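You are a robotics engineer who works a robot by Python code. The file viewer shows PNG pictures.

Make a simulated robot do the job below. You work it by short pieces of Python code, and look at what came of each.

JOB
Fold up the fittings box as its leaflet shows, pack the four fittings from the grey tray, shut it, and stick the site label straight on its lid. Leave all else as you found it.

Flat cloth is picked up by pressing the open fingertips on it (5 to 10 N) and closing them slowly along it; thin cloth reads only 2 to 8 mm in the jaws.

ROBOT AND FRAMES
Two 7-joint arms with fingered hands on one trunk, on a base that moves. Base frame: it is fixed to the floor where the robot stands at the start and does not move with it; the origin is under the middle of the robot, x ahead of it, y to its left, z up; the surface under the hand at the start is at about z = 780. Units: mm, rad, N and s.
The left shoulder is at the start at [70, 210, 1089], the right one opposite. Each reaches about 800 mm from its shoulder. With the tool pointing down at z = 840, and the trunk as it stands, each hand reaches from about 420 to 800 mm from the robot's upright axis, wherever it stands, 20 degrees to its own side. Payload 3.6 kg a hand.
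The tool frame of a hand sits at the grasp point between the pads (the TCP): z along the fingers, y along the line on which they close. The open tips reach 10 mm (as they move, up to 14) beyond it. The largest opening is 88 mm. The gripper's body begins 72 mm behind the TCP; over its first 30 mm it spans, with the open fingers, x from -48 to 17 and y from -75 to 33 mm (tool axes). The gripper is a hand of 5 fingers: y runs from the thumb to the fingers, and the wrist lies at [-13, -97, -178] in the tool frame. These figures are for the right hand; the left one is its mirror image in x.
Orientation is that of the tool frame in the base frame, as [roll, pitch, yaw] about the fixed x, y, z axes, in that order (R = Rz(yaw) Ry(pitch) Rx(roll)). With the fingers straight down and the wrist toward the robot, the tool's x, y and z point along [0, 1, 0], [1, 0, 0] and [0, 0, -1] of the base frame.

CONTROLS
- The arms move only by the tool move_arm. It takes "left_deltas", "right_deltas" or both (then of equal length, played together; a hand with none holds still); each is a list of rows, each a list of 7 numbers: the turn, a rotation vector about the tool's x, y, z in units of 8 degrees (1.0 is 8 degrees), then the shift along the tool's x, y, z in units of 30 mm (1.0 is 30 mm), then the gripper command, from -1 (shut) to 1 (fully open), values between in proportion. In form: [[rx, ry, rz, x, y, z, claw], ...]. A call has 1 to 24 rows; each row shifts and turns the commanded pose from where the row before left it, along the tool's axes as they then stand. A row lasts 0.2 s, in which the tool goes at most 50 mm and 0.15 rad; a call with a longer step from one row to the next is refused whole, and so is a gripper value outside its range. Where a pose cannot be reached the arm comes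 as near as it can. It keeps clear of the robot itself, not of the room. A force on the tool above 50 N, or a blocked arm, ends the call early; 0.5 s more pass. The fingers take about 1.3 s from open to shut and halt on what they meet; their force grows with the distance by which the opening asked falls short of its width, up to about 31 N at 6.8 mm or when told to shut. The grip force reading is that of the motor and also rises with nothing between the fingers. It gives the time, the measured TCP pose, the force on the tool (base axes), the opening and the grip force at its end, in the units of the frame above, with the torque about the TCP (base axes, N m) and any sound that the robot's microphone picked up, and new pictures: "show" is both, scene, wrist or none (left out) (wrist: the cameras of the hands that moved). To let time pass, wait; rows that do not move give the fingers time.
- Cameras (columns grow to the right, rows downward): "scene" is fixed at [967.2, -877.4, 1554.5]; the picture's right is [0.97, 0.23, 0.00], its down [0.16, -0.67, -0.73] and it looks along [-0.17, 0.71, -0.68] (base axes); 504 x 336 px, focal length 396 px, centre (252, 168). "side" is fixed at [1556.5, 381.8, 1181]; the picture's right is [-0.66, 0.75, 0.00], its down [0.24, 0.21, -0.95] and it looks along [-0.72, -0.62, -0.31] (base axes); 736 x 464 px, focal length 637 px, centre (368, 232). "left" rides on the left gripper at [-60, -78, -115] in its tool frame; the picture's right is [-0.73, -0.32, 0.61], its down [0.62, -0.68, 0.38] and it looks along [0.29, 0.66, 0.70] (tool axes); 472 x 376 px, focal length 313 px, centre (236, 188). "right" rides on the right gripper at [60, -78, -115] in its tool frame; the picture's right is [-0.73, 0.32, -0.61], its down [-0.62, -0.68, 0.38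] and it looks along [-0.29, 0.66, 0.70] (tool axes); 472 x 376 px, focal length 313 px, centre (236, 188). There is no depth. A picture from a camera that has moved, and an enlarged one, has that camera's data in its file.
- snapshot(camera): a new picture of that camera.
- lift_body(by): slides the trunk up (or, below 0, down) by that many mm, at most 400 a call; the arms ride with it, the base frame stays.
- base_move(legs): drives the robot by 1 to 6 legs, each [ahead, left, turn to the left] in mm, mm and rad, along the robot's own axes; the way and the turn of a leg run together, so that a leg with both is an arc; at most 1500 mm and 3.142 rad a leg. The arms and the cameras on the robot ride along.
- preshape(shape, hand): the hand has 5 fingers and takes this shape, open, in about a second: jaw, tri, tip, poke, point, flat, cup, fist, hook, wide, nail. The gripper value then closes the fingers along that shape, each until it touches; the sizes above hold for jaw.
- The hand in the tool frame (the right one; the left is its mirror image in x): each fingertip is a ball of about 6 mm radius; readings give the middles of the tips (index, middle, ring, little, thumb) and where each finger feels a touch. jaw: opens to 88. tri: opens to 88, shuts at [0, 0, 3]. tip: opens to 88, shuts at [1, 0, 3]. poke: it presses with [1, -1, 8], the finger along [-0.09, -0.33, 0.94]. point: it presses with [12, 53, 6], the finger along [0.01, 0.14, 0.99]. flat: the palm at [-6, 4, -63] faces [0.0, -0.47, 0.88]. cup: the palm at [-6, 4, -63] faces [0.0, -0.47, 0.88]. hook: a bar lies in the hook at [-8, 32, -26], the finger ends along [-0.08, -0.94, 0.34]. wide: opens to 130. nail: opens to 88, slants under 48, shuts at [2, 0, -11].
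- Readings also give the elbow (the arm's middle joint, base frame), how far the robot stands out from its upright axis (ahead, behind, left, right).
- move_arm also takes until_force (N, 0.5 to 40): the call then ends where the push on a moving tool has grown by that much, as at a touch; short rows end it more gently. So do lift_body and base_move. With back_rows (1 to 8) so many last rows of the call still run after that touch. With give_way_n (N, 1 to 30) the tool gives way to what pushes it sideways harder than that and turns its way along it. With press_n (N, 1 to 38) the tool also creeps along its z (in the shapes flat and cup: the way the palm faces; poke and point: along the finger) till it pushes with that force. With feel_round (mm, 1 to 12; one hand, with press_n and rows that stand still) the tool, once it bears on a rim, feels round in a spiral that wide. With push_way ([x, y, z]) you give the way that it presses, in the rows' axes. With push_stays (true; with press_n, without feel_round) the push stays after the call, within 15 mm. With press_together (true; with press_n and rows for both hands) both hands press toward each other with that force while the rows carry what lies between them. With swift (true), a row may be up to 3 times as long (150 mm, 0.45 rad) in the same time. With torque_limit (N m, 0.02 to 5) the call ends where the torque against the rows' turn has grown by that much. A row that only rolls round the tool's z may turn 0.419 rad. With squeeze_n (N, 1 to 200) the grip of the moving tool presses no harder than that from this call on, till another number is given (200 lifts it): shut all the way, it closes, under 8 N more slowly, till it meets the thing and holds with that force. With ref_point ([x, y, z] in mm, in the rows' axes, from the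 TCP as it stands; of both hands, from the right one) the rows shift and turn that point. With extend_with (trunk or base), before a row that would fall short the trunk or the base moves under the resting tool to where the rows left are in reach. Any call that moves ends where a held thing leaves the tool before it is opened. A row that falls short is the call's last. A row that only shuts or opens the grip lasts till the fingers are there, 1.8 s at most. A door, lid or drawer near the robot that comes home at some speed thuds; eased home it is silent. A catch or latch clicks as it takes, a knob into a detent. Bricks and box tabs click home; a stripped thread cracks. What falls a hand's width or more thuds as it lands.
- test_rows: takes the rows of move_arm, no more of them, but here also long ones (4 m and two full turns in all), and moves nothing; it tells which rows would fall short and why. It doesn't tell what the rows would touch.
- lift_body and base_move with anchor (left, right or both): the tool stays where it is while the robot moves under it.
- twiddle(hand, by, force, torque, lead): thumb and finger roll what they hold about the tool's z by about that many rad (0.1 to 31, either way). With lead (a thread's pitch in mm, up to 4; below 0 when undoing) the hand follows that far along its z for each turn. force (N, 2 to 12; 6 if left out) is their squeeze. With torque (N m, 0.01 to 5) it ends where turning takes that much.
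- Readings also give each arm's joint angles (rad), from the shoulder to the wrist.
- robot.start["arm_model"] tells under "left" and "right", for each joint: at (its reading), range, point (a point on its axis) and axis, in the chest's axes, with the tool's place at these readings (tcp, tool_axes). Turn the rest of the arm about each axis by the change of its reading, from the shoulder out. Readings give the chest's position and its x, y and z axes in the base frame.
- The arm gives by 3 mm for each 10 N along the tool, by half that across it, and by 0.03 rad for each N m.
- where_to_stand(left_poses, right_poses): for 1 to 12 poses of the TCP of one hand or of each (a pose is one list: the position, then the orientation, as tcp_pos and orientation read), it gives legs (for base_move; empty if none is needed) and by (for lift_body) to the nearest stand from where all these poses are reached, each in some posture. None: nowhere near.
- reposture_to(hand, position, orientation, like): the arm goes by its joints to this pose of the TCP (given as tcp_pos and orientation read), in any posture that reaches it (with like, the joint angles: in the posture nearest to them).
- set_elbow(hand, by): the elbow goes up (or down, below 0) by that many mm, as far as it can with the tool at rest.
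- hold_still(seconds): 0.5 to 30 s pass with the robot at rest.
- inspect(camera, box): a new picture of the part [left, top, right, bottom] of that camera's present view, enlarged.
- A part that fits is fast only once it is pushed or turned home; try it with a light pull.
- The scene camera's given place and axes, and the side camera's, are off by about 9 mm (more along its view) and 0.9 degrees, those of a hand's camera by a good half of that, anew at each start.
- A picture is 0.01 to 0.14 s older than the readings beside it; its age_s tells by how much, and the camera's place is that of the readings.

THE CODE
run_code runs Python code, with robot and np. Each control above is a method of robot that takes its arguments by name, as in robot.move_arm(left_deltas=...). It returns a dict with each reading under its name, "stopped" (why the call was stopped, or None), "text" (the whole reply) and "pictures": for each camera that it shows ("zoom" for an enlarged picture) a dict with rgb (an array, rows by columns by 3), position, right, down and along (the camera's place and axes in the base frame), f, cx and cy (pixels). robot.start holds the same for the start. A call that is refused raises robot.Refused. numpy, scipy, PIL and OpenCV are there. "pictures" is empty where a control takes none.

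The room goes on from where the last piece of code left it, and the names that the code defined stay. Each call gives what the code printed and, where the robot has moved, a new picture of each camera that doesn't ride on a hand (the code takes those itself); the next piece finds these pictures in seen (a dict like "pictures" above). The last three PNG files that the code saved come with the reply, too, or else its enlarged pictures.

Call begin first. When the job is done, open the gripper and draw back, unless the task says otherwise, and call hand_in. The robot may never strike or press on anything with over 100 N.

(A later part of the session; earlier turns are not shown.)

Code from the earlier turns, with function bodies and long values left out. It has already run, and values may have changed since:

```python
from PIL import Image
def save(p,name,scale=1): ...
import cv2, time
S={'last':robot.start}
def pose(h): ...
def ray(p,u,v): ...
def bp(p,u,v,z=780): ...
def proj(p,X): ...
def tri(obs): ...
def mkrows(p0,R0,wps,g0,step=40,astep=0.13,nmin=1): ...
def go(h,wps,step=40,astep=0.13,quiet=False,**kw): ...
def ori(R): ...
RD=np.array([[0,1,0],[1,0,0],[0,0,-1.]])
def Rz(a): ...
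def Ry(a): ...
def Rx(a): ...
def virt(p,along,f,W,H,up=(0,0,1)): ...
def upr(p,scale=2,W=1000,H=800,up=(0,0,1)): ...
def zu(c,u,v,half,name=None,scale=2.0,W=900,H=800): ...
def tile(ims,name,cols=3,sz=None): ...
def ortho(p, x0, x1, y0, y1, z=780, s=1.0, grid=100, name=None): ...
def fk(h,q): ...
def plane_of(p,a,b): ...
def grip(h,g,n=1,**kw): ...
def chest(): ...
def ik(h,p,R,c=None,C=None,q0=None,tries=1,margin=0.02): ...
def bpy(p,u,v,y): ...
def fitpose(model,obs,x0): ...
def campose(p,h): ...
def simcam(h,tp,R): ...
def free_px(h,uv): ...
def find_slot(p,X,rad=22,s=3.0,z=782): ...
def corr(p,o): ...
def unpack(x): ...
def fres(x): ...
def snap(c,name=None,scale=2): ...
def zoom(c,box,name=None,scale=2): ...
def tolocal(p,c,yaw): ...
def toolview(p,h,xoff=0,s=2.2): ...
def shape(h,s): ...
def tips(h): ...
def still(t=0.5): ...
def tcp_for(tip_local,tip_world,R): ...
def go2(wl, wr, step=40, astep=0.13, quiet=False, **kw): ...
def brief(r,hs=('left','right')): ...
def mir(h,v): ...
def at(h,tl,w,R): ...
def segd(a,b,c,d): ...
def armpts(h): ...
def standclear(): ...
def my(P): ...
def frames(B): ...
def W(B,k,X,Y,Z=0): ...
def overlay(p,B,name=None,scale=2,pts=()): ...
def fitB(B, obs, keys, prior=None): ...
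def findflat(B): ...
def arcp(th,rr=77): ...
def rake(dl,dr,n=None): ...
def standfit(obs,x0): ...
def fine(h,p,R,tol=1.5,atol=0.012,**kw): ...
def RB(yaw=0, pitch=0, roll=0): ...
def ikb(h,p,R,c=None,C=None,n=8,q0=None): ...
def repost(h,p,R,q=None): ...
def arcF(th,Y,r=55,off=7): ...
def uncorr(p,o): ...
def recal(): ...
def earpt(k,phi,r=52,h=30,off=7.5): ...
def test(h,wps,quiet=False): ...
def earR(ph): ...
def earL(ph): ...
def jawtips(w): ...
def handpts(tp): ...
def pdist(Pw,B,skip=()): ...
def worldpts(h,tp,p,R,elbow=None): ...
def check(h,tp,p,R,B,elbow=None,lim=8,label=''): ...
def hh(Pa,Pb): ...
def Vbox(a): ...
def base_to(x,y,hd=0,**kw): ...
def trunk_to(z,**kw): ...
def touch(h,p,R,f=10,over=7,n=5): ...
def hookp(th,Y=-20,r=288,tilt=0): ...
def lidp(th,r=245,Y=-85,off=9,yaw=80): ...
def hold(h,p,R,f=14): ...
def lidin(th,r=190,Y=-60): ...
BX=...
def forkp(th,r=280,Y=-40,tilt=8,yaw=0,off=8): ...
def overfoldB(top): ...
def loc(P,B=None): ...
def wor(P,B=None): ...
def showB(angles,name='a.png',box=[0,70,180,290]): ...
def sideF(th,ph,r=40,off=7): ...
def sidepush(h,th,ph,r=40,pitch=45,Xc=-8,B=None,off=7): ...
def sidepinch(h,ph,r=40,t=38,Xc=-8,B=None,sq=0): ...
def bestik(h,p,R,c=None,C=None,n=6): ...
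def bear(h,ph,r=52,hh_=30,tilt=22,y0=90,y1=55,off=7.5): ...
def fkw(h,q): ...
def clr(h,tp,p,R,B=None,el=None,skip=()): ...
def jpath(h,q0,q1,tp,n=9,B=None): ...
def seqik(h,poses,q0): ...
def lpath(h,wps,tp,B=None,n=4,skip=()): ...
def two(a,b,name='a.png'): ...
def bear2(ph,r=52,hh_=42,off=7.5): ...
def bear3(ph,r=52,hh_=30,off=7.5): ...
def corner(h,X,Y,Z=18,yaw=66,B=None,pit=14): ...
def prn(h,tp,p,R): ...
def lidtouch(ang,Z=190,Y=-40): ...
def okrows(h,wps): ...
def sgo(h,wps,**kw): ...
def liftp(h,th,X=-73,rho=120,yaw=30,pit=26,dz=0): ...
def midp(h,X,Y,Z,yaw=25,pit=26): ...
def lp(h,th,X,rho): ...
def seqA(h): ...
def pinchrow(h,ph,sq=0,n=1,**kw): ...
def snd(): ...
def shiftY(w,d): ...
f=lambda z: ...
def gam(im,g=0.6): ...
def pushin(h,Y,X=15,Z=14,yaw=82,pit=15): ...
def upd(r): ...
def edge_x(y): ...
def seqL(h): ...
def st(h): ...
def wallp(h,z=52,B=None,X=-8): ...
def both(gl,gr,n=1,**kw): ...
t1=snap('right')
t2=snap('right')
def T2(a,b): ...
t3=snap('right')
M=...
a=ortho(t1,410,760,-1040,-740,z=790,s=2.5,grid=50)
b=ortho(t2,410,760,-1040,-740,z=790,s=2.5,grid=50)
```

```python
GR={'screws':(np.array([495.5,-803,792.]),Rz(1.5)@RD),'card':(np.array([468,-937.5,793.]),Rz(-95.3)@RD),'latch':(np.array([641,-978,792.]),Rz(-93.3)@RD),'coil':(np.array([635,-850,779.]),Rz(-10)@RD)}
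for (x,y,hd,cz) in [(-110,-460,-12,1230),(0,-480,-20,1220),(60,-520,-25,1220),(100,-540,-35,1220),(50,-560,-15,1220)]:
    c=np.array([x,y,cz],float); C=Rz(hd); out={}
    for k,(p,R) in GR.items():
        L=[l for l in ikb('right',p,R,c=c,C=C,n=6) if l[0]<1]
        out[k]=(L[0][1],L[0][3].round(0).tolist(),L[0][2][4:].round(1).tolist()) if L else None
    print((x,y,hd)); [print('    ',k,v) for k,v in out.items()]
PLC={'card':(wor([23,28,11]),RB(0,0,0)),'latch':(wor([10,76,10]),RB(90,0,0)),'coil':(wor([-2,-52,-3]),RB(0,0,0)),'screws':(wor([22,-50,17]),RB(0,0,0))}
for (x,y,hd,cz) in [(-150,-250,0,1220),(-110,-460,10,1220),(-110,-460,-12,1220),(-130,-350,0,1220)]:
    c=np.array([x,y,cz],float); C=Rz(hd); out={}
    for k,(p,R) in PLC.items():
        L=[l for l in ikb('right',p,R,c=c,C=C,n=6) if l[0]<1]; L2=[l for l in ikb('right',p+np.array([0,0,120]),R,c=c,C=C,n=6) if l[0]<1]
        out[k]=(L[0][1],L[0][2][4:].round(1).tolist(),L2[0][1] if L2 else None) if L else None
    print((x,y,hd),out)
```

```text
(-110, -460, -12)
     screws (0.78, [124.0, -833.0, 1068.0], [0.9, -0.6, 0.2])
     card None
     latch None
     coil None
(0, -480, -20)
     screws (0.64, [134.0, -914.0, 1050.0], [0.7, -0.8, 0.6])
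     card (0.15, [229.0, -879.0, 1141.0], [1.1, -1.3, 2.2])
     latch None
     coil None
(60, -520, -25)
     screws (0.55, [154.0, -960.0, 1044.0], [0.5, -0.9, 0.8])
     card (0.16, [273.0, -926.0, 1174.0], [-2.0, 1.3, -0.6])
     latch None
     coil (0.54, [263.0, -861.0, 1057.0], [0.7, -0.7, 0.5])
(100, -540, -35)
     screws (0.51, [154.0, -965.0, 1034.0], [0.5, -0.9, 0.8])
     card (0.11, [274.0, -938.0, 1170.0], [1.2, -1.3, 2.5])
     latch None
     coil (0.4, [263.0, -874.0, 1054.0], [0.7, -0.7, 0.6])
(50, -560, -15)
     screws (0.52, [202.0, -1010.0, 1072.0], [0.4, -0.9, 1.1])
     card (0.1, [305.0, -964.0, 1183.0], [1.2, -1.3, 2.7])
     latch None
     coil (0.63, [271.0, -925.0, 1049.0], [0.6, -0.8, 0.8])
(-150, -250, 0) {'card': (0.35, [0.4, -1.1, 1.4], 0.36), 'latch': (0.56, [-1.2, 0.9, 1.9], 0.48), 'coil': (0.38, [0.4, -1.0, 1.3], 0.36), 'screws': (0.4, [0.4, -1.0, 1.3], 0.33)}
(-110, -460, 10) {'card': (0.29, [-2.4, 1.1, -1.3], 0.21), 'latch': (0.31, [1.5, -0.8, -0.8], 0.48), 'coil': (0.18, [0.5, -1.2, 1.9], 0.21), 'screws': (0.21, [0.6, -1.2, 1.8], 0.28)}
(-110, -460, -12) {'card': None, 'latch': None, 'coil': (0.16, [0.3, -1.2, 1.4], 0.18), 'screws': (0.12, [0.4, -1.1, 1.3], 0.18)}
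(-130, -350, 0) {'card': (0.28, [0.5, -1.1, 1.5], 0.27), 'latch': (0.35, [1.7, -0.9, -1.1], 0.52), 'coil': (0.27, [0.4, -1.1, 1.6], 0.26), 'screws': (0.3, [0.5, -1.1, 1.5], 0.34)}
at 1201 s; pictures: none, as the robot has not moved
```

```python
print(robot.start['arm_model']['left']['range'])
ql=np.array(S['last']['left_joint angles']); print(ql)
for qh in ([-0.35,0.3,0,0.7,0,0,0],[-0.5,0.35,-0.2,1.2,0.5,0,0],[-0.6,0.4,-0.3,1.5,0.5,-0.3,0.3]):
    p,R,pts,ax=fk('left',np.array(qh,float)); print(qh,p.round(0),pts[3].round(0),pts[5].round(0),R.round(1).tolist())
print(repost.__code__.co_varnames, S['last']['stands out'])
```

```text
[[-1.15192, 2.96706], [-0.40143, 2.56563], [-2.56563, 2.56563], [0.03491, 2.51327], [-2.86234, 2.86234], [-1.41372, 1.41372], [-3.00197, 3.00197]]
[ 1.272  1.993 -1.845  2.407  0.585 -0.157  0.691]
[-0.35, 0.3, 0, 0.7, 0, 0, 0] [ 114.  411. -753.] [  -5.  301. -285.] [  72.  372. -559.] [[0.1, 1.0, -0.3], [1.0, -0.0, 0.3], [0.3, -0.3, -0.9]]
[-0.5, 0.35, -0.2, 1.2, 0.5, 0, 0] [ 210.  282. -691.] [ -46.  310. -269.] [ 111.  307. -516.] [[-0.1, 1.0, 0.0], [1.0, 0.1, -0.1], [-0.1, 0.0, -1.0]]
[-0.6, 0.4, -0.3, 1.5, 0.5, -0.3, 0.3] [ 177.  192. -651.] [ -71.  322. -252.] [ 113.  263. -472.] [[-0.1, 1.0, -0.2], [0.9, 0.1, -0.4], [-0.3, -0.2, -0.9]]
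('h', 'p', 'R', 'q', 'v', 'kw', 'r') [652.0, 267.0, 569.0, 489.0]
at 1201 s; pictures: none, as the robot has not moved
```

```python
for qh in ([1.9,0.9,-0.6,1.3,0.5,-0.2,0.5],[1.8,1.1,-0.8,1.5,0.5,-0.2,0.6],[2.0,1.2,-1.0,1.6,0.5,-0.2,0.6]):
    p,R,pts,ax=fk('left',np.array(qh,float)); print(qh,p.round(0),pts[3].round(0),pts[5].round(0),R.round(1).tolist())
qP=np.array([1.9,0.9,-0.6,1.3,0.5,-0.2,0.5])
jpath('left',ql,qP,jawtips(44))
```

```text
[1.9, 0.9, -0.6, 1.3, 0.5, -0.2, 0.5] [474. 412. 526.] [252. 441.  89.] [355. 428. 363.] [[-0.0, -0.4, 0.9], [1.0, -0.0, 0.0], [0.0, 0.9, 0.4]]
[1.8, 1.1, -0.8, 1.5, 0.5, -0.2, 0.6] [521. 392. 433.] [216. 475.  56.] [371. 425. 299.] [[-0.0, -0.2, 1.0], [1.0, -0.2, -0.0], [0.2, 0.9, 0.2]]
[2.0, 1.2, -1.0, 1.6, 0.5, -0.2, 0.6] [477. 378. 448.] [182. 488.  70.] [331. 418. 313.] [[-0.1, -0.3, 1.0], [0.9, -0.3, 0.0], [0.3, 0.9, 0.3]]
  0.00 [ 308. -198. 1010.] [ -30.   37. 1279.] ('dL', 132, 3, 211)
  0.12 [ 398. -194. 1072.] [  12.   40. 1267.] ('tuck', 60, 2, 270)
  0.25 [ 474. -199. 1161.] [  53.   36. 1261.] ('tuck', 71, 4, 356)
  0.38 [ 526. -208. 1272.] [  94.   27. 1261.] ('tuck', 166, 4, 445)
  0.50 [ 549. -215. 1393.] [ 132.   13. 1268.] ('tuck', 242, 30, 498)
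  0.62 [ 546. -214. 1513.] [ 166.   -6. 1281.] ('tuck', 323, 30, 540)
  0.75 [ 521. -203. 1622.] [ 194.  -28. 1299.] ('tuck', 366, 40, 557)
  0.88 [ 484. -183. 1713.] [ 217.  -54. 1321.] ('tuck', 359, 40, 562)
  1.00 [ 446. -157. 1782.] [ 234.  -82. 1346.] ('tuck', 353, 40, 559)
at 1201 s; pictures: none, as the robot has not moved
```

```python
p,R=pose('left')
w=[(p+np.array([10,20,230]),R@Rx(-0))]
Rup=Rz(-32)@Ry(-55)@RD
w=[(p+np.array([20,30,240]),Rup)]
print(np.round(Rup,2)); print(okrows('left',w)[0]); lpath('left',w,jawtips(44))
r=sgo('left',w)
ql=np.array(S['last']['left_joint angles']); print(ql); jpath('left',ql,qP,jawtips(44),n=6)
```

```text
[[ 0.53  0.49  0.69]
 [ 0.85 -0.3  -0.43]
 [ 0.    0.82 -0.57]]
True
[('tuck', 137, 3, 266)]
t=1205.3 stop=-
  left p=[ 327.4 -167.3 1246.8] o=[ 2.188 -0.001  1.006] F=[-0.5  0.3  1.2] w=42.6 gf=0.0
[ 1.251  2.337 -1.379  2.409  0.787  0.349  0.878]
  0.00 [ 324. -168. 1248.] [-122.    5. 1323.] ('tuck', 229, 4, 437)
  0.20 [ 401. -159. 1334.] [ -46.   34. 1289.] ('tuck', 250, 4, 513)
  0.40 [ 450. -160. 1453.] [  37.   38. 1273.] ('tuck', 326, 30, 555)
  0.60 [ 465. -159. 1582.] [ 118.   17. 1279.] ('tuck', 390, 30, 600)
  0.80 [ 456. -154. 1696.] [ 186.  -24. 1305.] ('tuck', 384, 40, 604)
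  1.00 [ 445. -157. 1783.] [ 234.  -82. 1346.] ('tuck', 354, 40, 559)
at 1206 s; pictures: scene, side
```

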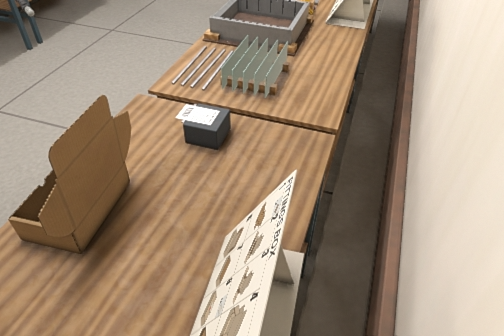

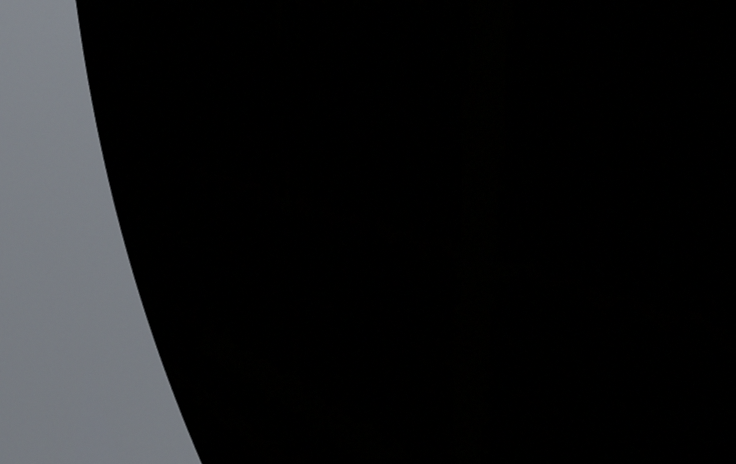

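```python
p,R=pose('right'); r=sgo('right',[(p+np.array([0,0,40]),R)],quiet=True)
base_to(20,-490,-22); trunk_to(1225)
print(pose('right')[0],pose('left')[0],S['last']['right_elbow'],S['last']['right_joint angles'],S['last']['robot x, y, heading'])
pg,Rg=GR['card']
w=[(pg+np.array([0,10,90]),Rz(-60)@RD),(pg+np.array([0,0,60]),Rg),(pg,Rg)]
print(okrows('right',w))
for p,R in w: print(ikb('right',p,R,n=1,q0=np.array(S['last']['right_joint angles']))[0])
```

```text
base None [27.0, -487.6, -0.381]
trunk None [24.9, -489.0, 1225.5]
[ 486.3 -914.2  904.1] [ 499.3 -274.3 1214.5] [114.2, -983.9, 1141.8] [1.138, 0.88, -1.426, 1.658, 0.792, -0.927, 0.866] [27.1, -487.6, -0.381]
(True, 'every row is in reach\nright fingertips at the last pose, as now bent (base frame): [[470.0, -985.0, 790.0], [456.0, -986.0, 790.0], [442.0, -985.0, 793.0], [429.0, -981.0, 809.0], [474.0, -887.0, 792.0]]')
(0.0, 0.2, array([ 1.525,  0.687, -2.043,  1.621,  0.808, -1.21 ,  1.926]), array([ 179.195, -964.742, 1201.572]))
(0.0, 0.13, array([ 1.585,  0.394, -2.306,  1.295,  1.25 , -1.286,  2.368]), array([ 244.   , -907.972, 1210.88 ]))
(0.0, 0.14, array([ 1.371,  0.37 , -2.171,  1.118,  1.108, -1.273,  2.334]), array([ 241.624, -897.198, 1151.71 ]))
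at 1214 s; pictures: scene, side
```

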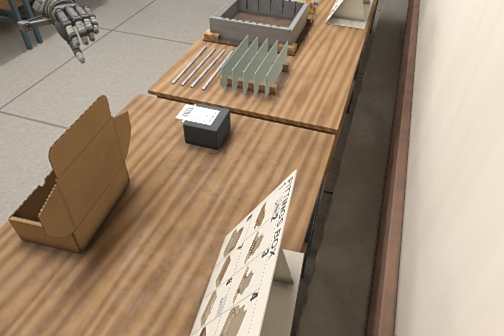

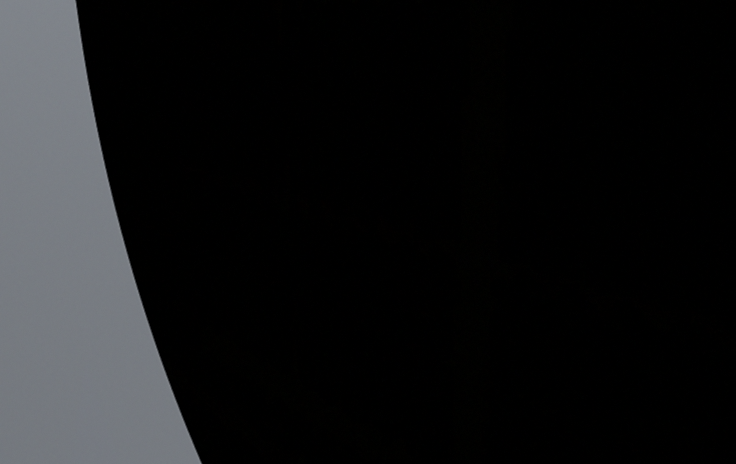

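```python
shape('right','tri')
pg=np.array([470,-937.5,793.])
w=[(pg+np.array([0,10,90]),Rz(-60)@RD,0.72),(pg+np.array([0,0,35]),Rg,0.72)]
r=sgo('right',w,squeeze_n=200); fine('right',*w[-1][:2]); still(0.5)
print(np.round(tips('right'),0).tolist(),S['last']['right_fingertips'],S['last']['right_elbow'])
t4=snap('right')
def marks(p,pts,name=None,scale=3):
    im=cv2.resize(p['rgb'],None,fx=scale,fy=scale,interpolation=cv2.INTER_CUBIC)
    for X in pts:
        u,v=proj(p,np.array(X,float))[:2]; cv2.circle(im,(int(u*scale),int(v*scale)),4,(255,0,0),1)
    if name: Image.fromarray(im).save(name)
    return im
tp=tips('right')
marks(t4,[(478.4,-938.6,791.4),(458.4,-936.6,791),(508.5,-894,784),(440,-983.4,784),(501,-989,784),(450,-887.6,784)]+[(t[0],t[1],785) for t in tp[[0,1,4]]],'a.png')
```

```text
t=1220.1 stop=-
  right p=[ 470.9 -936.8  828.7] o=[ 3.136  0.    -0.093] F=[ 0.   0.2 -1.1] w=77.1 gf=0.1
[[474.0, -978.0, 824.0], [461.0, -979.0, 825.0], [450.0, -928.0, 874.0], [442.0, -927.0, 881.0], [476.0, -893.0, 826.0]] [[6.8, 41.1, 4.8], [-6.7, 43.3, 3.0], [-21.7, -6.5, -45.8], [-30.5, -6.9, -52.5], [0.4, -43.8, 2.4]] [228.7, -918.1, 1154.7]
at 1221 s; pictures: scene, side, a.png
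```

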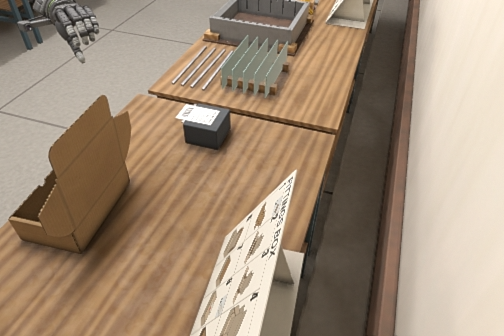

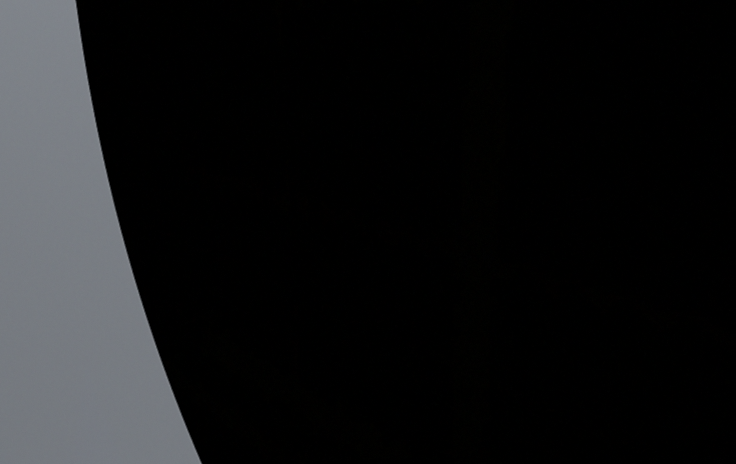

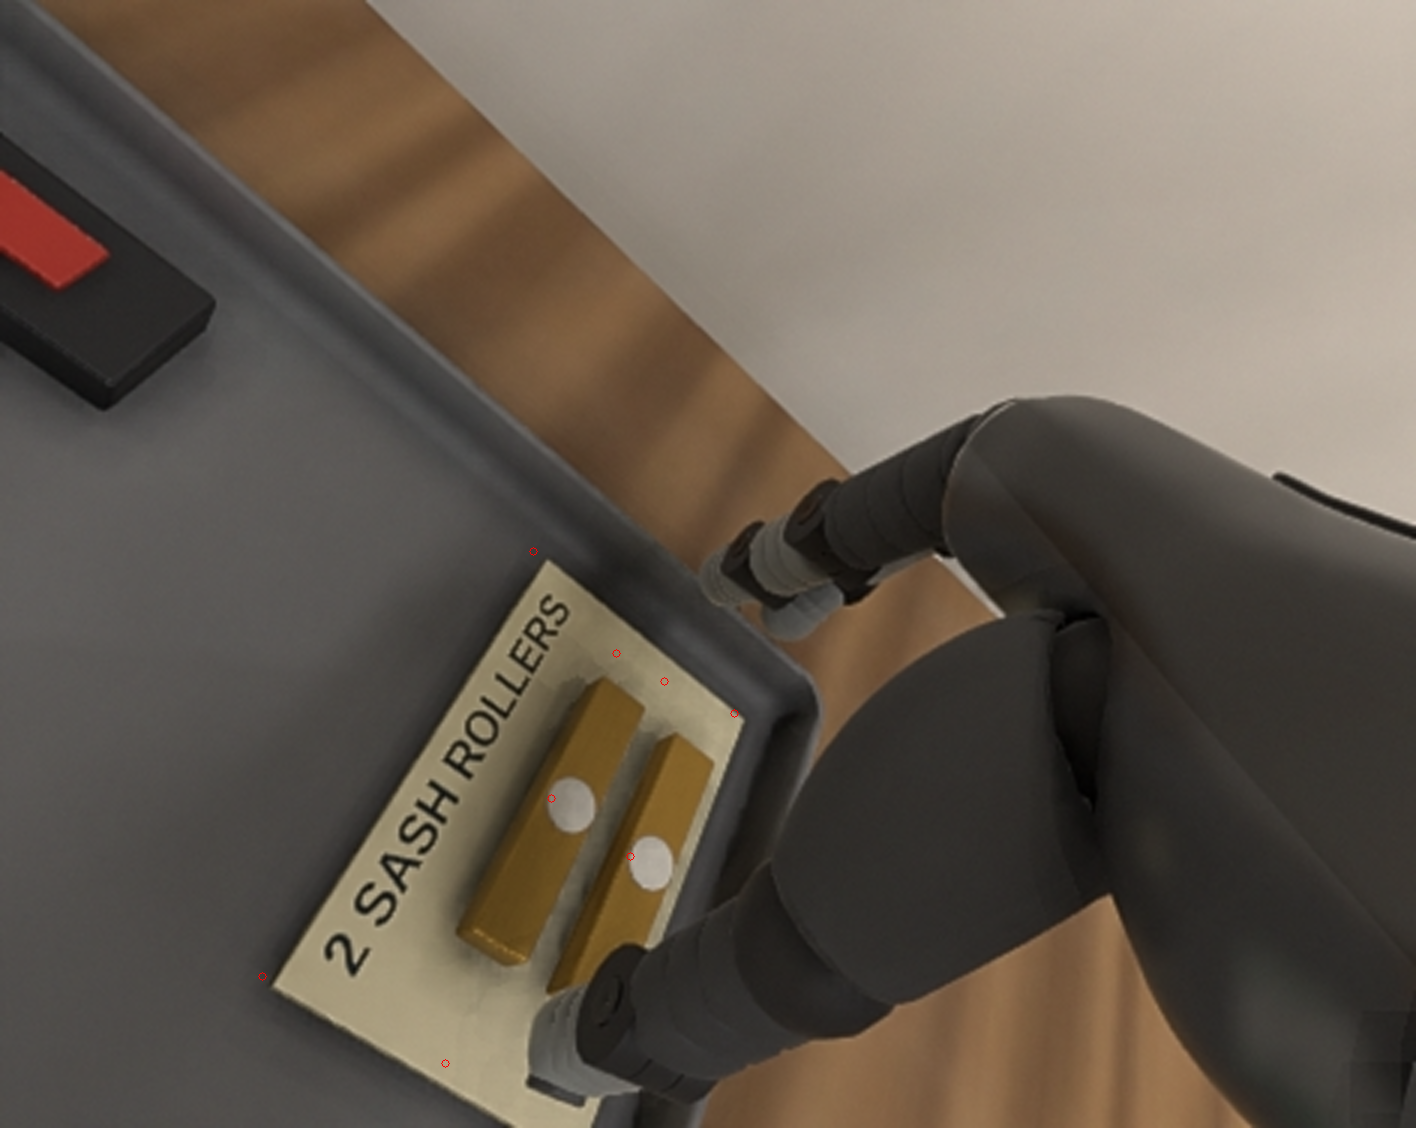

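```python
for k,a,b,c in (('w1',(624,573),(321,859),(571,805)),('w2',(605,619),(286,952),(651,862)),('cardA',(524,450),(147,683),(272,987)),('cardB',(731,596),(516,817),(547,560)),('cardC',(692,729),(454,1066),(745,718)),
  ('r1a',(558,518),(203,796),(462,922)),('r1b',(686,602),(438,871),(602,677)),('lNR',(767,437),(567,557),(216,302)),('lNL',(712,401),(484,520),(107,388))):
    print(k,[np.round(x,1) for x in tri([(t1,a[0]/3,a[1]/3),(t2,b[0]/3,b[1]/3),(t4,c[0]/3,c[1]/3)])],[np.round(x,1) for x in tri([(t2,b[0]/3,b[1]/3),(t4,c[0]/3,c[1]/3)])])
```

```text
w1 [array([ 476.5, -937.3,  795.2]), array([1.3, 1.7, 0.6])] [array([ 477.3, -935.8,  798.5]), array([0.3, 0.3])]
w2 [array([ 456.8, -935.4,  795.1]), array([1.2, 1.8, 0.8])] [array([ 457.9, -933.9,  798.6]), array([0.4, 0.4])]
cardA [array([ 507.5, -892.7,  786.5]), array([1.4, 1.8, 0.5])] [array([ 507.8, -891.8,  790.3]), array([0.4, 0.4])]
cardB [array([ 498.8, -987. ,  786.5]), array([1.5, 2. , 0.6])] [array([ 499.3, -984. ,  790.5]), array([0.2, 0.2])]
cardC [array([ 439.5, -981.3,  787.1]), array([1.1, 1.7, 0.7])] [array([ 440.8, -979.2,  790.4]), array([0.4, 0.4])]
r1a [array([ 485.5, -910.9,  791.3]), array([1. , 1.7, 1. ])] [array([ 486.1, -910. ,  794.3]), array([0.9, 0.9])]
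r1b [array([ 479.8, -964.8,  794. ]), array([0.9, 1.3, 0.6])] [array([ 480.3, -963.3,  796.8]), array([0.1, 0.1])]
lNR [array([ 577. , -985.7,  794.3]), array([1.4, 1.9, 0.8])] [array([ 575.5, -982.4,  799.3]), array([0.2, 0.2])]
lNL [array([ 579.2, -958.6,  791.9]), array([1.7, 1.9, 1.8])] [array([ 577.1, -955.9,  798.4]), array([0.8, 0.8])]
at 1221 s; pictures: none, as the robot has not moved
```

```python
pg=np.array([467.5,-936,806.])
r=go('right',[(pg,Rg)],step=8,quiet=True); fine('right',pg,Rg)
r=go('right',[(pg-np.array([0,0,16]),Rg)],step=2,until_force=2)
p,R=pose('right'); print(np.round(tips('right'),0).tolist())
r=go('right',[(p+np.array([0,0,0.7]),R)],quiet=True)
grip('right',-1,1,squeeze_n=12); still(0.7)
print(S['last']['right_grip_width'],S['last']['right_gripper_force'],S['last']['right_mean force'],S['last'].get('right_touch'),np.round(tips('right'),0).tolist())
p,R=pose('right'); PICK={'card':(p.copy(),R.copy())}
r=go('right',[(p+np.array([3,0,30]),R)],step=6); still(0.5); print(S['last']['right_mean force'])
t5=snap('right'); save(t5,'a.png',2)
```

```text
t=1223.6 stop=stopped in row 7 (right hand): the force on the tool changed by as much as was asked; the commanded pose now l
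  right p=[ 468.3 -936.7  796.4] o=[ 3.139 -0.001 -0.097] F=[-0.6  0.   1.1] w=73.6 gf=0.1
[[472.0, -982.0, 794.0], [457.0, -979.0, 794.0], [447.0, -928.0, 842.0], [439.0, -927.0, 849.0], [473.0, -893.0, 794.0]]
47.6 11.9 [-0.04, 0.13, -0.32] [[6.4, 26.9, 2.0], [-7.2, 25.5, 3.3], None, None, [-0.3, -30.4, 3.0]] [[472.0, -966.0, 794.0], [458.0, -965.0, 794.0], [448.0, -929.0, 849.0], [439.0, -927.0, 854.0], [471.0, -906.0, 794.0]]
t=1227.9 stop=-
  right p=[ 470.8 -935.8  827.4] o=[ 3.139 -0.002 -0.097] F=[ 0.5  0.  -0.4] w=46.8 gf=11.8 touch=[[7.8, 26.8, 4.4], [-6.5, 25.5, 2.1], None, None, [-0.2, -28.6, 2.0]]
[-0.39, -0.37, -0.63]
at 1228 s; pictures: scene, side, a.png
```

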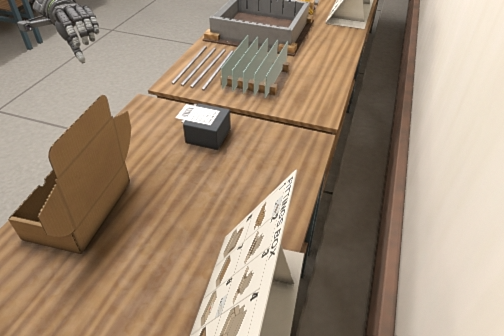

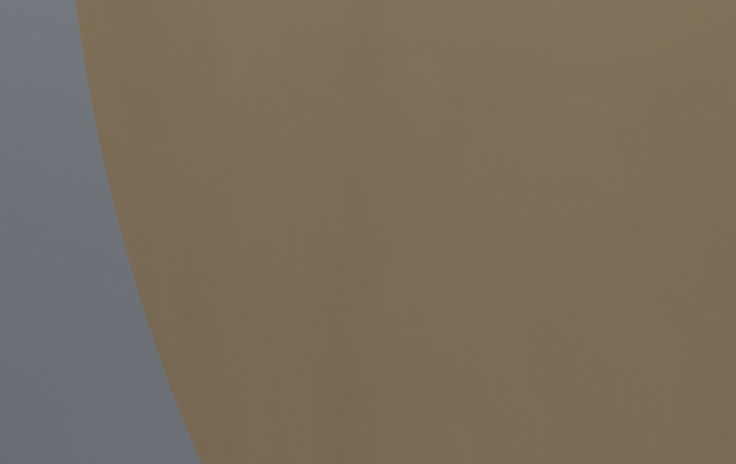

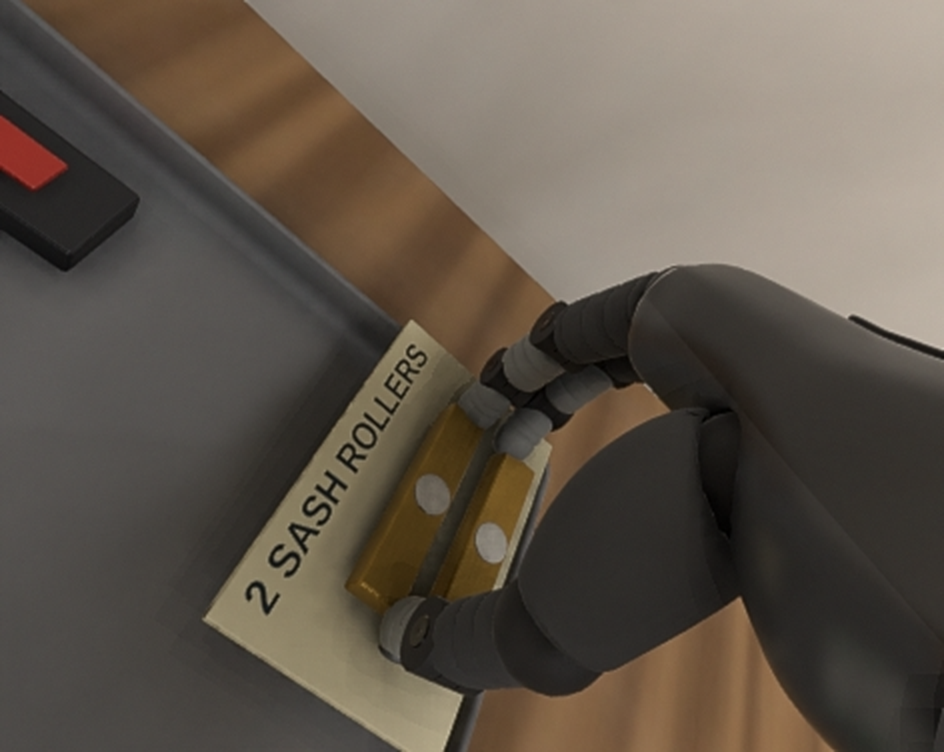

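```python
def relpose(x,y,z,yaw=0):
    bx,by,hd=S['last']['robot x, y, heading']; Rh_=Rz(np.degrees(hd))
    return Rh_@np.array([x,y,0])+np.array([bx,by,z]),Rz(np.degrees(hd)+yaw)@RD
p,R=pose('right')
w=[(p+np.array([0,5,50]),Rz(-80)@RD),(np.array([420,-880,900.]),Rz(-45)@RD),relpose(450,-230,905)]
r=sgo('right',w,step=25,astep=0.1); print(S['last']['right_elbow'])
base_to(-140,-260,0)
print(pose('right')[0],S['last']['right_grip_width'],S['last']['right_joint angles'])
pp=wor([23,19,0]); Rp=RB(0,0,0)
w=[(wor([-30,-60,125]),Rp),(pp+np.array([-4,0,110]),Rp),(pp+np.array([0,0,45]),Rp),(pp+np.array([0,0,22]),Rp)]
tpR=np.array(S['last']['right_fingertips']); lpath('right',w,tpR,skip=('base',)); print(okrows('right',w+[(pp+np.array([0,0,8]),Rp)])[0])
check('right',tpR,pp+np.array([0,0,11]),Rp,BX,lim=20)
```

```text
t=1232.0 stop=-
  right p=[ 360.3 -867.4  906.1] o=[-3.134 -0.002  1.194] F=[ 0.2  0.8 -1.1] w=43.5 gf=11.5 touch=[[8.7, 26.4, 2.8], [-6.9, 24.5, 2.5], None, None, [-1.3, -29.9, 2.4]]
[64.9, -1016.6, 1217.0]
base None [-145.1, -262.6, -0.005]
[ 307.1 -490.8  905.3] 43.7 [1.642, 1.091, -2.171, 2.222, 0.522, -0.995, 1.56]
[('sR', 36, 1, 116), ('lid', 13, 11, 102), ('B', 5, 11, 37), ('B', 4, 11, 14)]
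True
 right base{1: 1, 0: 1, 4: 1, 11: 10} B{11: 3, 10: 5} table{1: 3, 0: 3, 4: 3, 11: 12}
at 1235 s; pictures: scene, side
```

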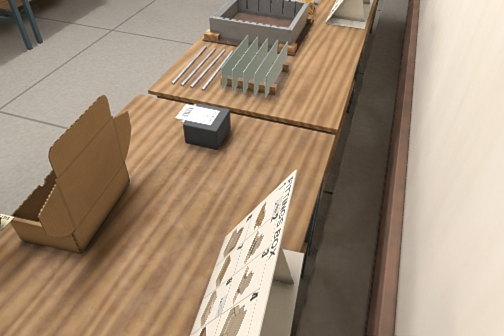

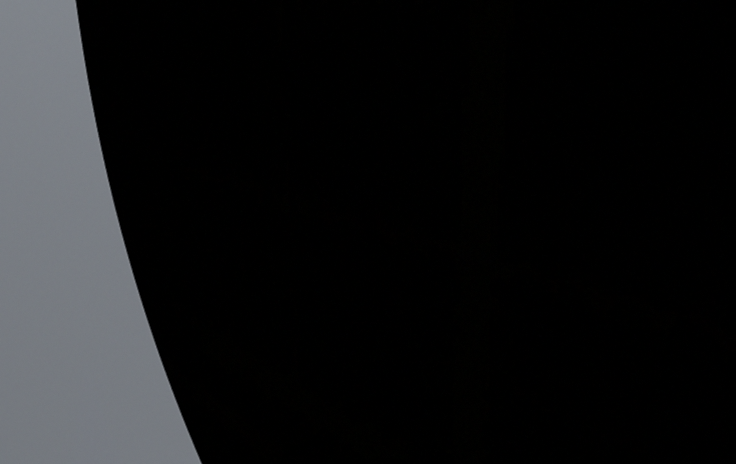

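```python
pp=wor([14,19,0])
w=[(wor([-30,-60,125]),Rp),(pp+np.array([-2,0,110]),Rp),(pp+np.array([0,0,50]),Rp)]
r=sgo('right',w,step=20)
t6=snap('right'); overlay(t6,BX,'a.png',2)
```

```text
t=1239.1 stop=-
  right p=[ 405.2 -299.9  833.5] o=[3.14  0.001 1.56 ] F=[ 0.   0.3 -0.6] w=43.0 gf=12.0 touch=[[7.6, 24.9, 2.5], [-7.9, 23.9, 3.1], None, None, [-0.7, -29.9, 3.1]]
at 1239 s; pictures: scene, side, a.png
```

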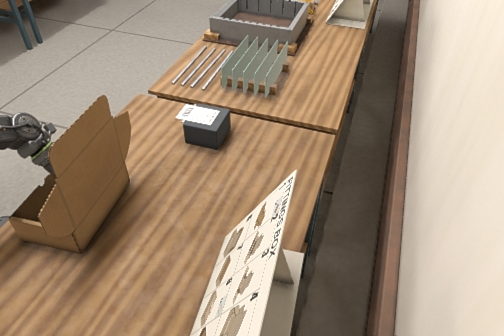

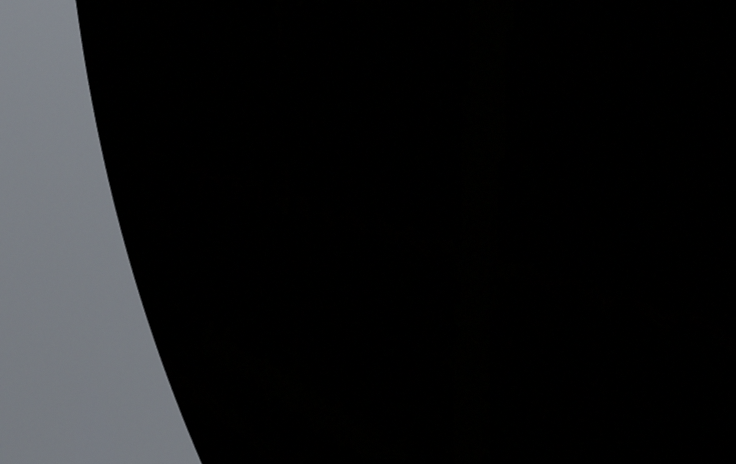

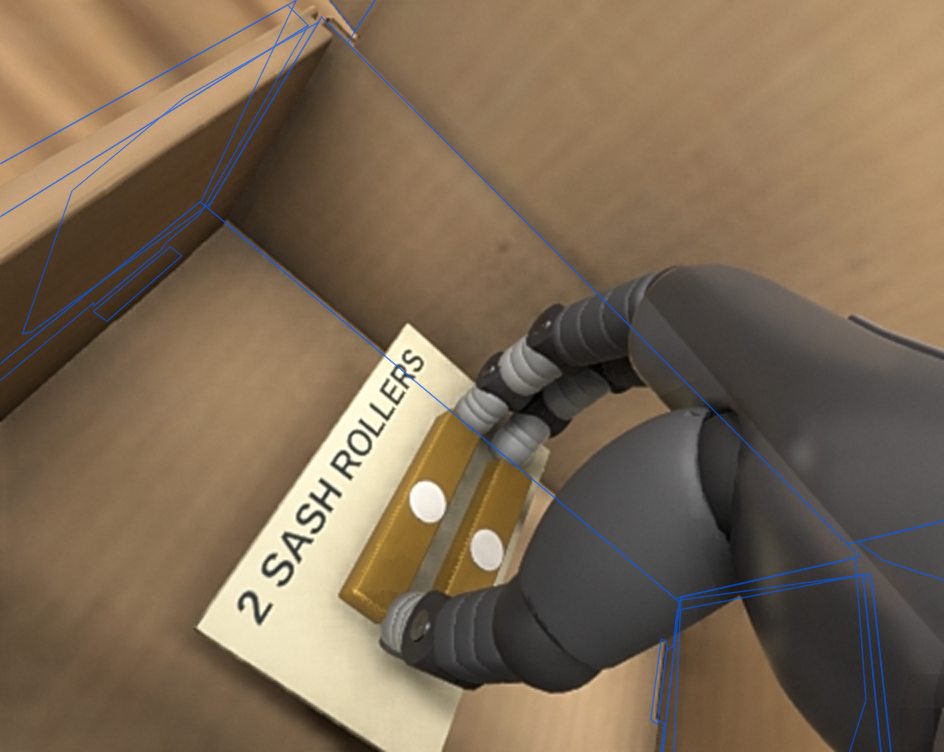

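```python
print(loc(bp(t6,114,110.5,782.5)).round(1))
pp=wor([14,16,0])
r=go('right',[(pp+np.array([0,0,22]),Rp)],step=8,quiet=True)
r=go('right',[(pp+np.array([0,0,4]),Rp)],step=2,until_force=2)
p,R=pose('right'); print(loc(p).round(1))
grip('right',0.45,3); still(0.6)
r=go('right',[(p+np.array([-2,0,25]),R)],step=6,quiet=True)
r=sgo('right',[(p+np.array([-12,0,110]),R)],step=20)
t6=snap('right'); overlay(t6,BX,'a.png',2)
```

```text
[ 79.5 112.9   1. ]
t=1241.9 stop=stopped in row 6 (right hand): the force on the tool changed by as much as was asked; the commanded pose now l
  right p=[ 406.1 -302.4  796.8] o=[-3.14   0.     1.559] F=[0.6 0.2 0.3] w=42.7 gf=11.6 touch=[[7.3, 24.6, 3.8], [-6.6, 24.6, 3.3], None, None, [-1.5, -30.2, 3.7]]
[14.3 16.8 15.3]
t=1247.7 stop=-
  right p=[ 393.7 -301.6  906.2] o=[-3.136  0.003  1.558] F=[-0.6  0.8  0.1] w=64.5 gf=0.0 touch=[None, None, None, None, [0.0, -38.7, 3.2]]
at 1248 s; pictures: scene, side, a.png
```

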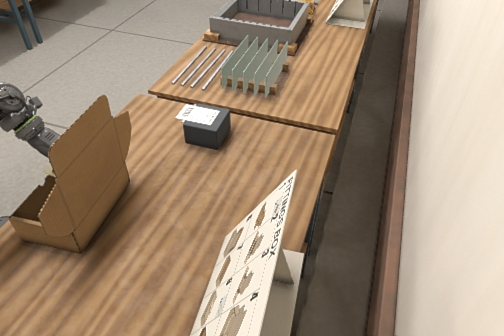

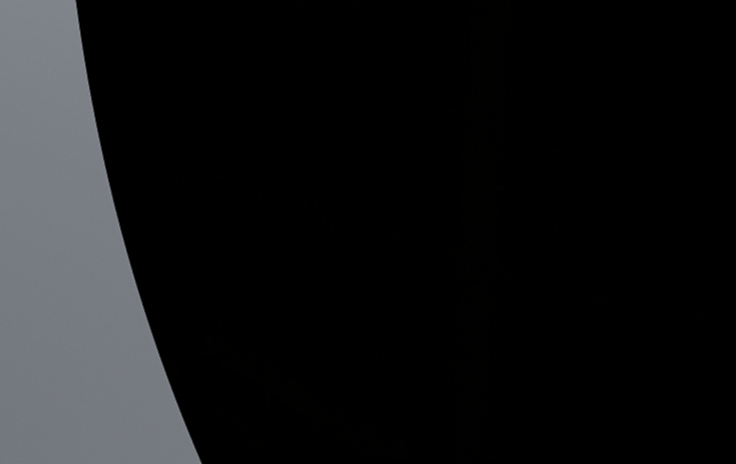

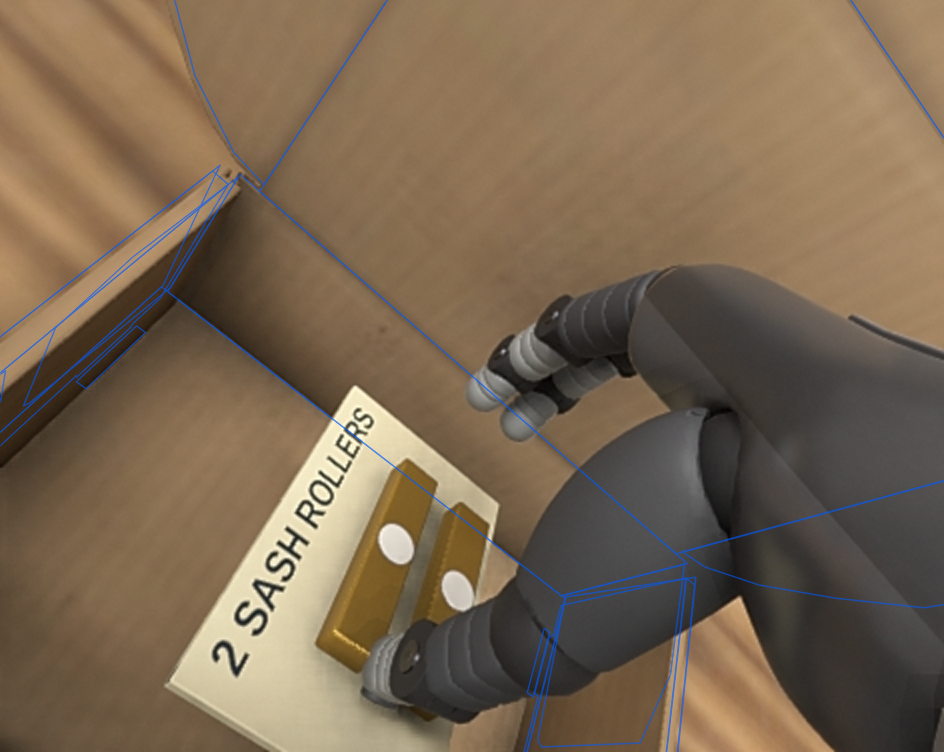

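```python
z1=zoom('right',[150,290,250,376]); save(z1,'b.png',2)
grip('right',-1,1,squeeze_n=3); still(0.7)
print(S['last']['right_grip_width'],S['last']['right_gripper_force'],S['last'].get('right_touch'))
r=sgo('right',[(pp+np.array([-2,0,80]),Rp),(pp+np.array([0,0,24]),Rp)],step=10)
t6=snap('right'); overlay(t6,BX,'a.png',2)
```

```text
35.8 2.8 [None, None, None, None, [0.1, -36.6, 2.8]]
t=1257.1 stop=-
  right p=[ 404.9 -302.5  806.7] o=[-3.135 -0.004  1.552] F=[-1.   0.4  0.7] w=35.8 gf=2.7 touch=[[6.3, 5.1, 9.2], [-10.8, 1.7, 9.4], None, None, [-0.2, -36.5, 3.0]]
at 1257 s; pictures: scene, side, b.png, a.png
```

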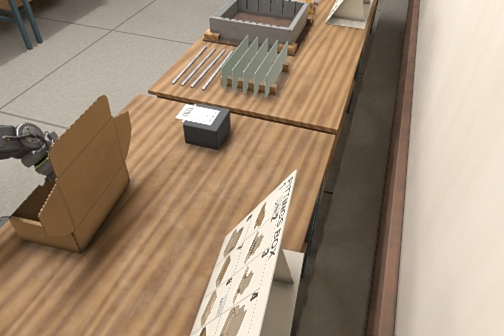

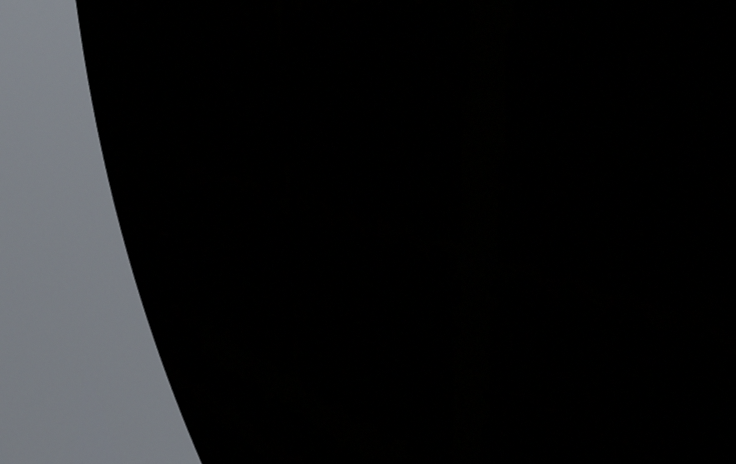

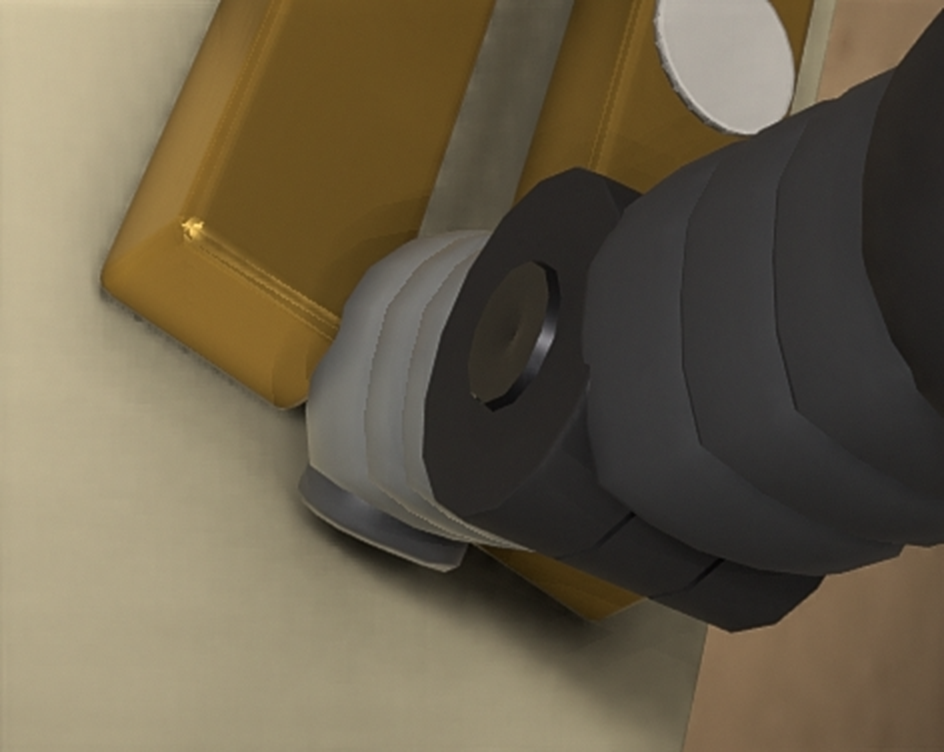

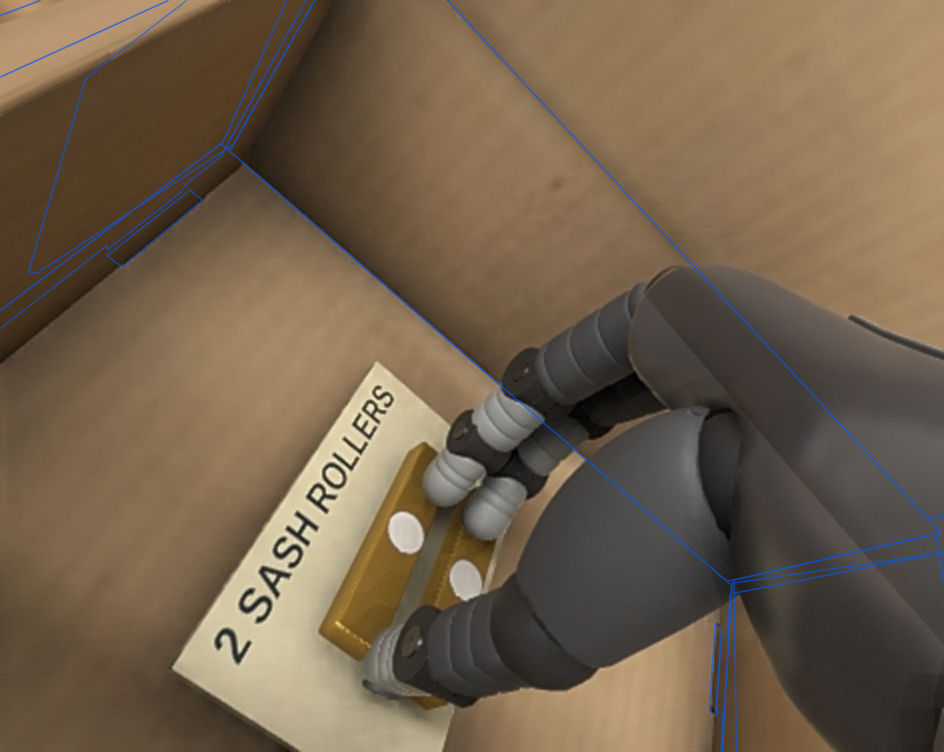

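```python
p,R=pose('right')
r=go('right',[(p-np.array([0,0,9]),R)],step=1.5,until_force=7); still(0.5)
print(loc(pose('right')[0]).round(1),S['last']['right_mean force'],S['last'].get('right_touch'),[loc(t).round(0).tolist() for t in tips('right')[[0,1,4]]])
t6=snap('right'); overlay(t6,BX,'a.png',2)
```

```text
t=1258.4 stop=stopped in row 5 (right hand): the held thing left the tool; the commanded pose is now the measured one
  right p=[ 405.5 -303.4  804.2] o=[-3.135 -0.004  1.552] F=[0.6 0.4 1.2] w=35.8 gf=3.7 touch=[[4.1, 5.9, 8.6], None, None, None, None]
[13.9 16.4 22.9] [0.2, 0.05, 0.6] [[4.3, 5.8, 10.0], [-9.7, 1.1, 10.6], None, None, None] [[17.0, 23.0, 20.0], [17.0, 10.0, 20.0], [-25.0, 17.0, 21.0]]
at 1260 s; pictures: scene, side, a.png
```

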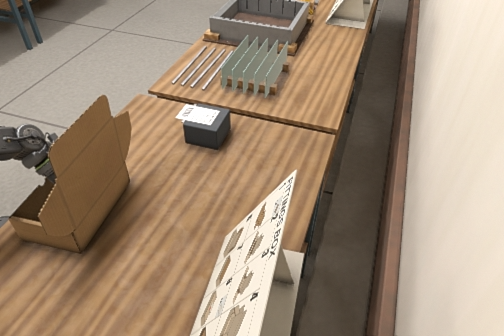

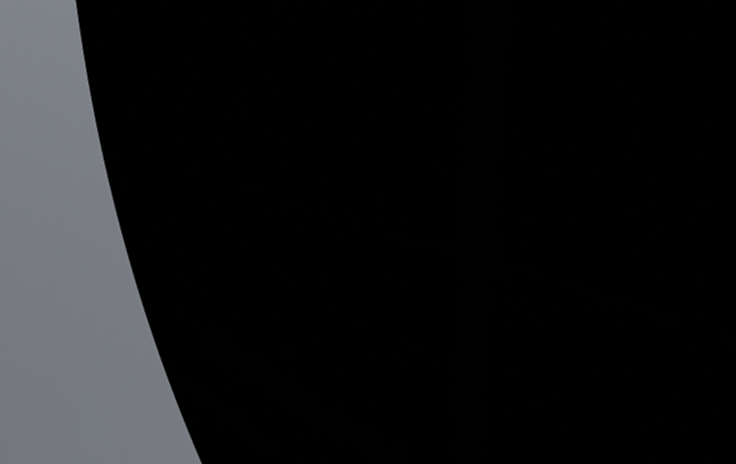

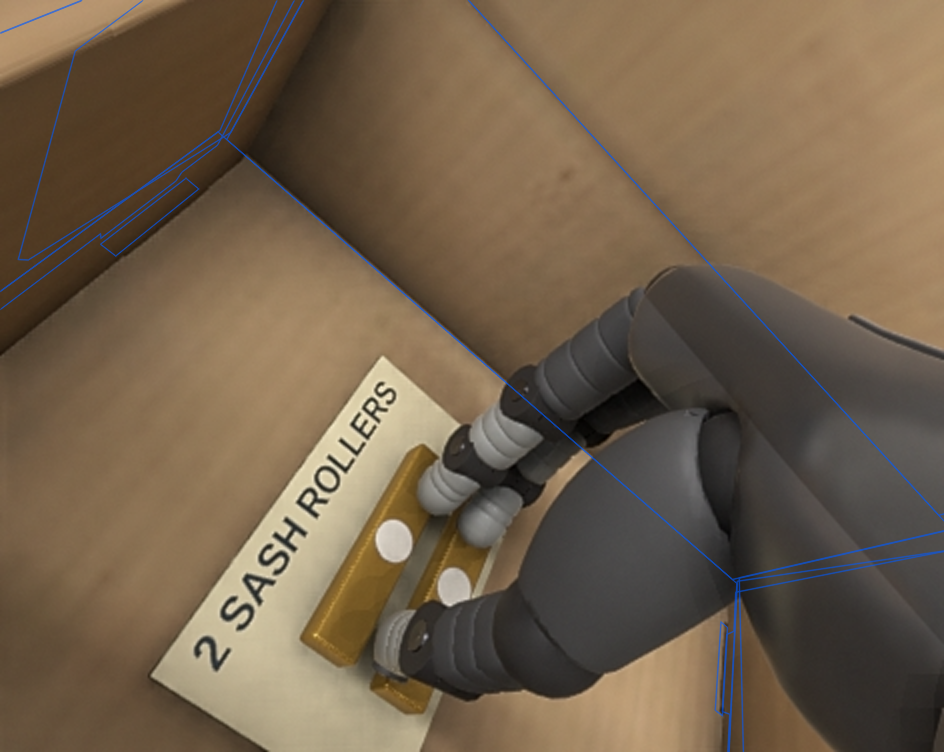

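```python
p,R=pose('right')
r=go('right',[(p+np.array([0,0,18]),R)],step=5,quiet=True)
grip('right',0.0,2,squeeze_n=200); still(0.5)
r=sgo('right',[(p+np.array([-12,0,100]),R)],step=20)
t6=snap('right'); overlay(t6,BX,'a.png',2)
```

```text
t=1264.7 stop=-
  right p=[ 391.7 -305.3  902.4] o=[-3.135 -0.004  1.552] F=[0.1 0.7 0.8] w=44.6 gf=0.1
at 1265 s; pictures: scene, side, a.png
```

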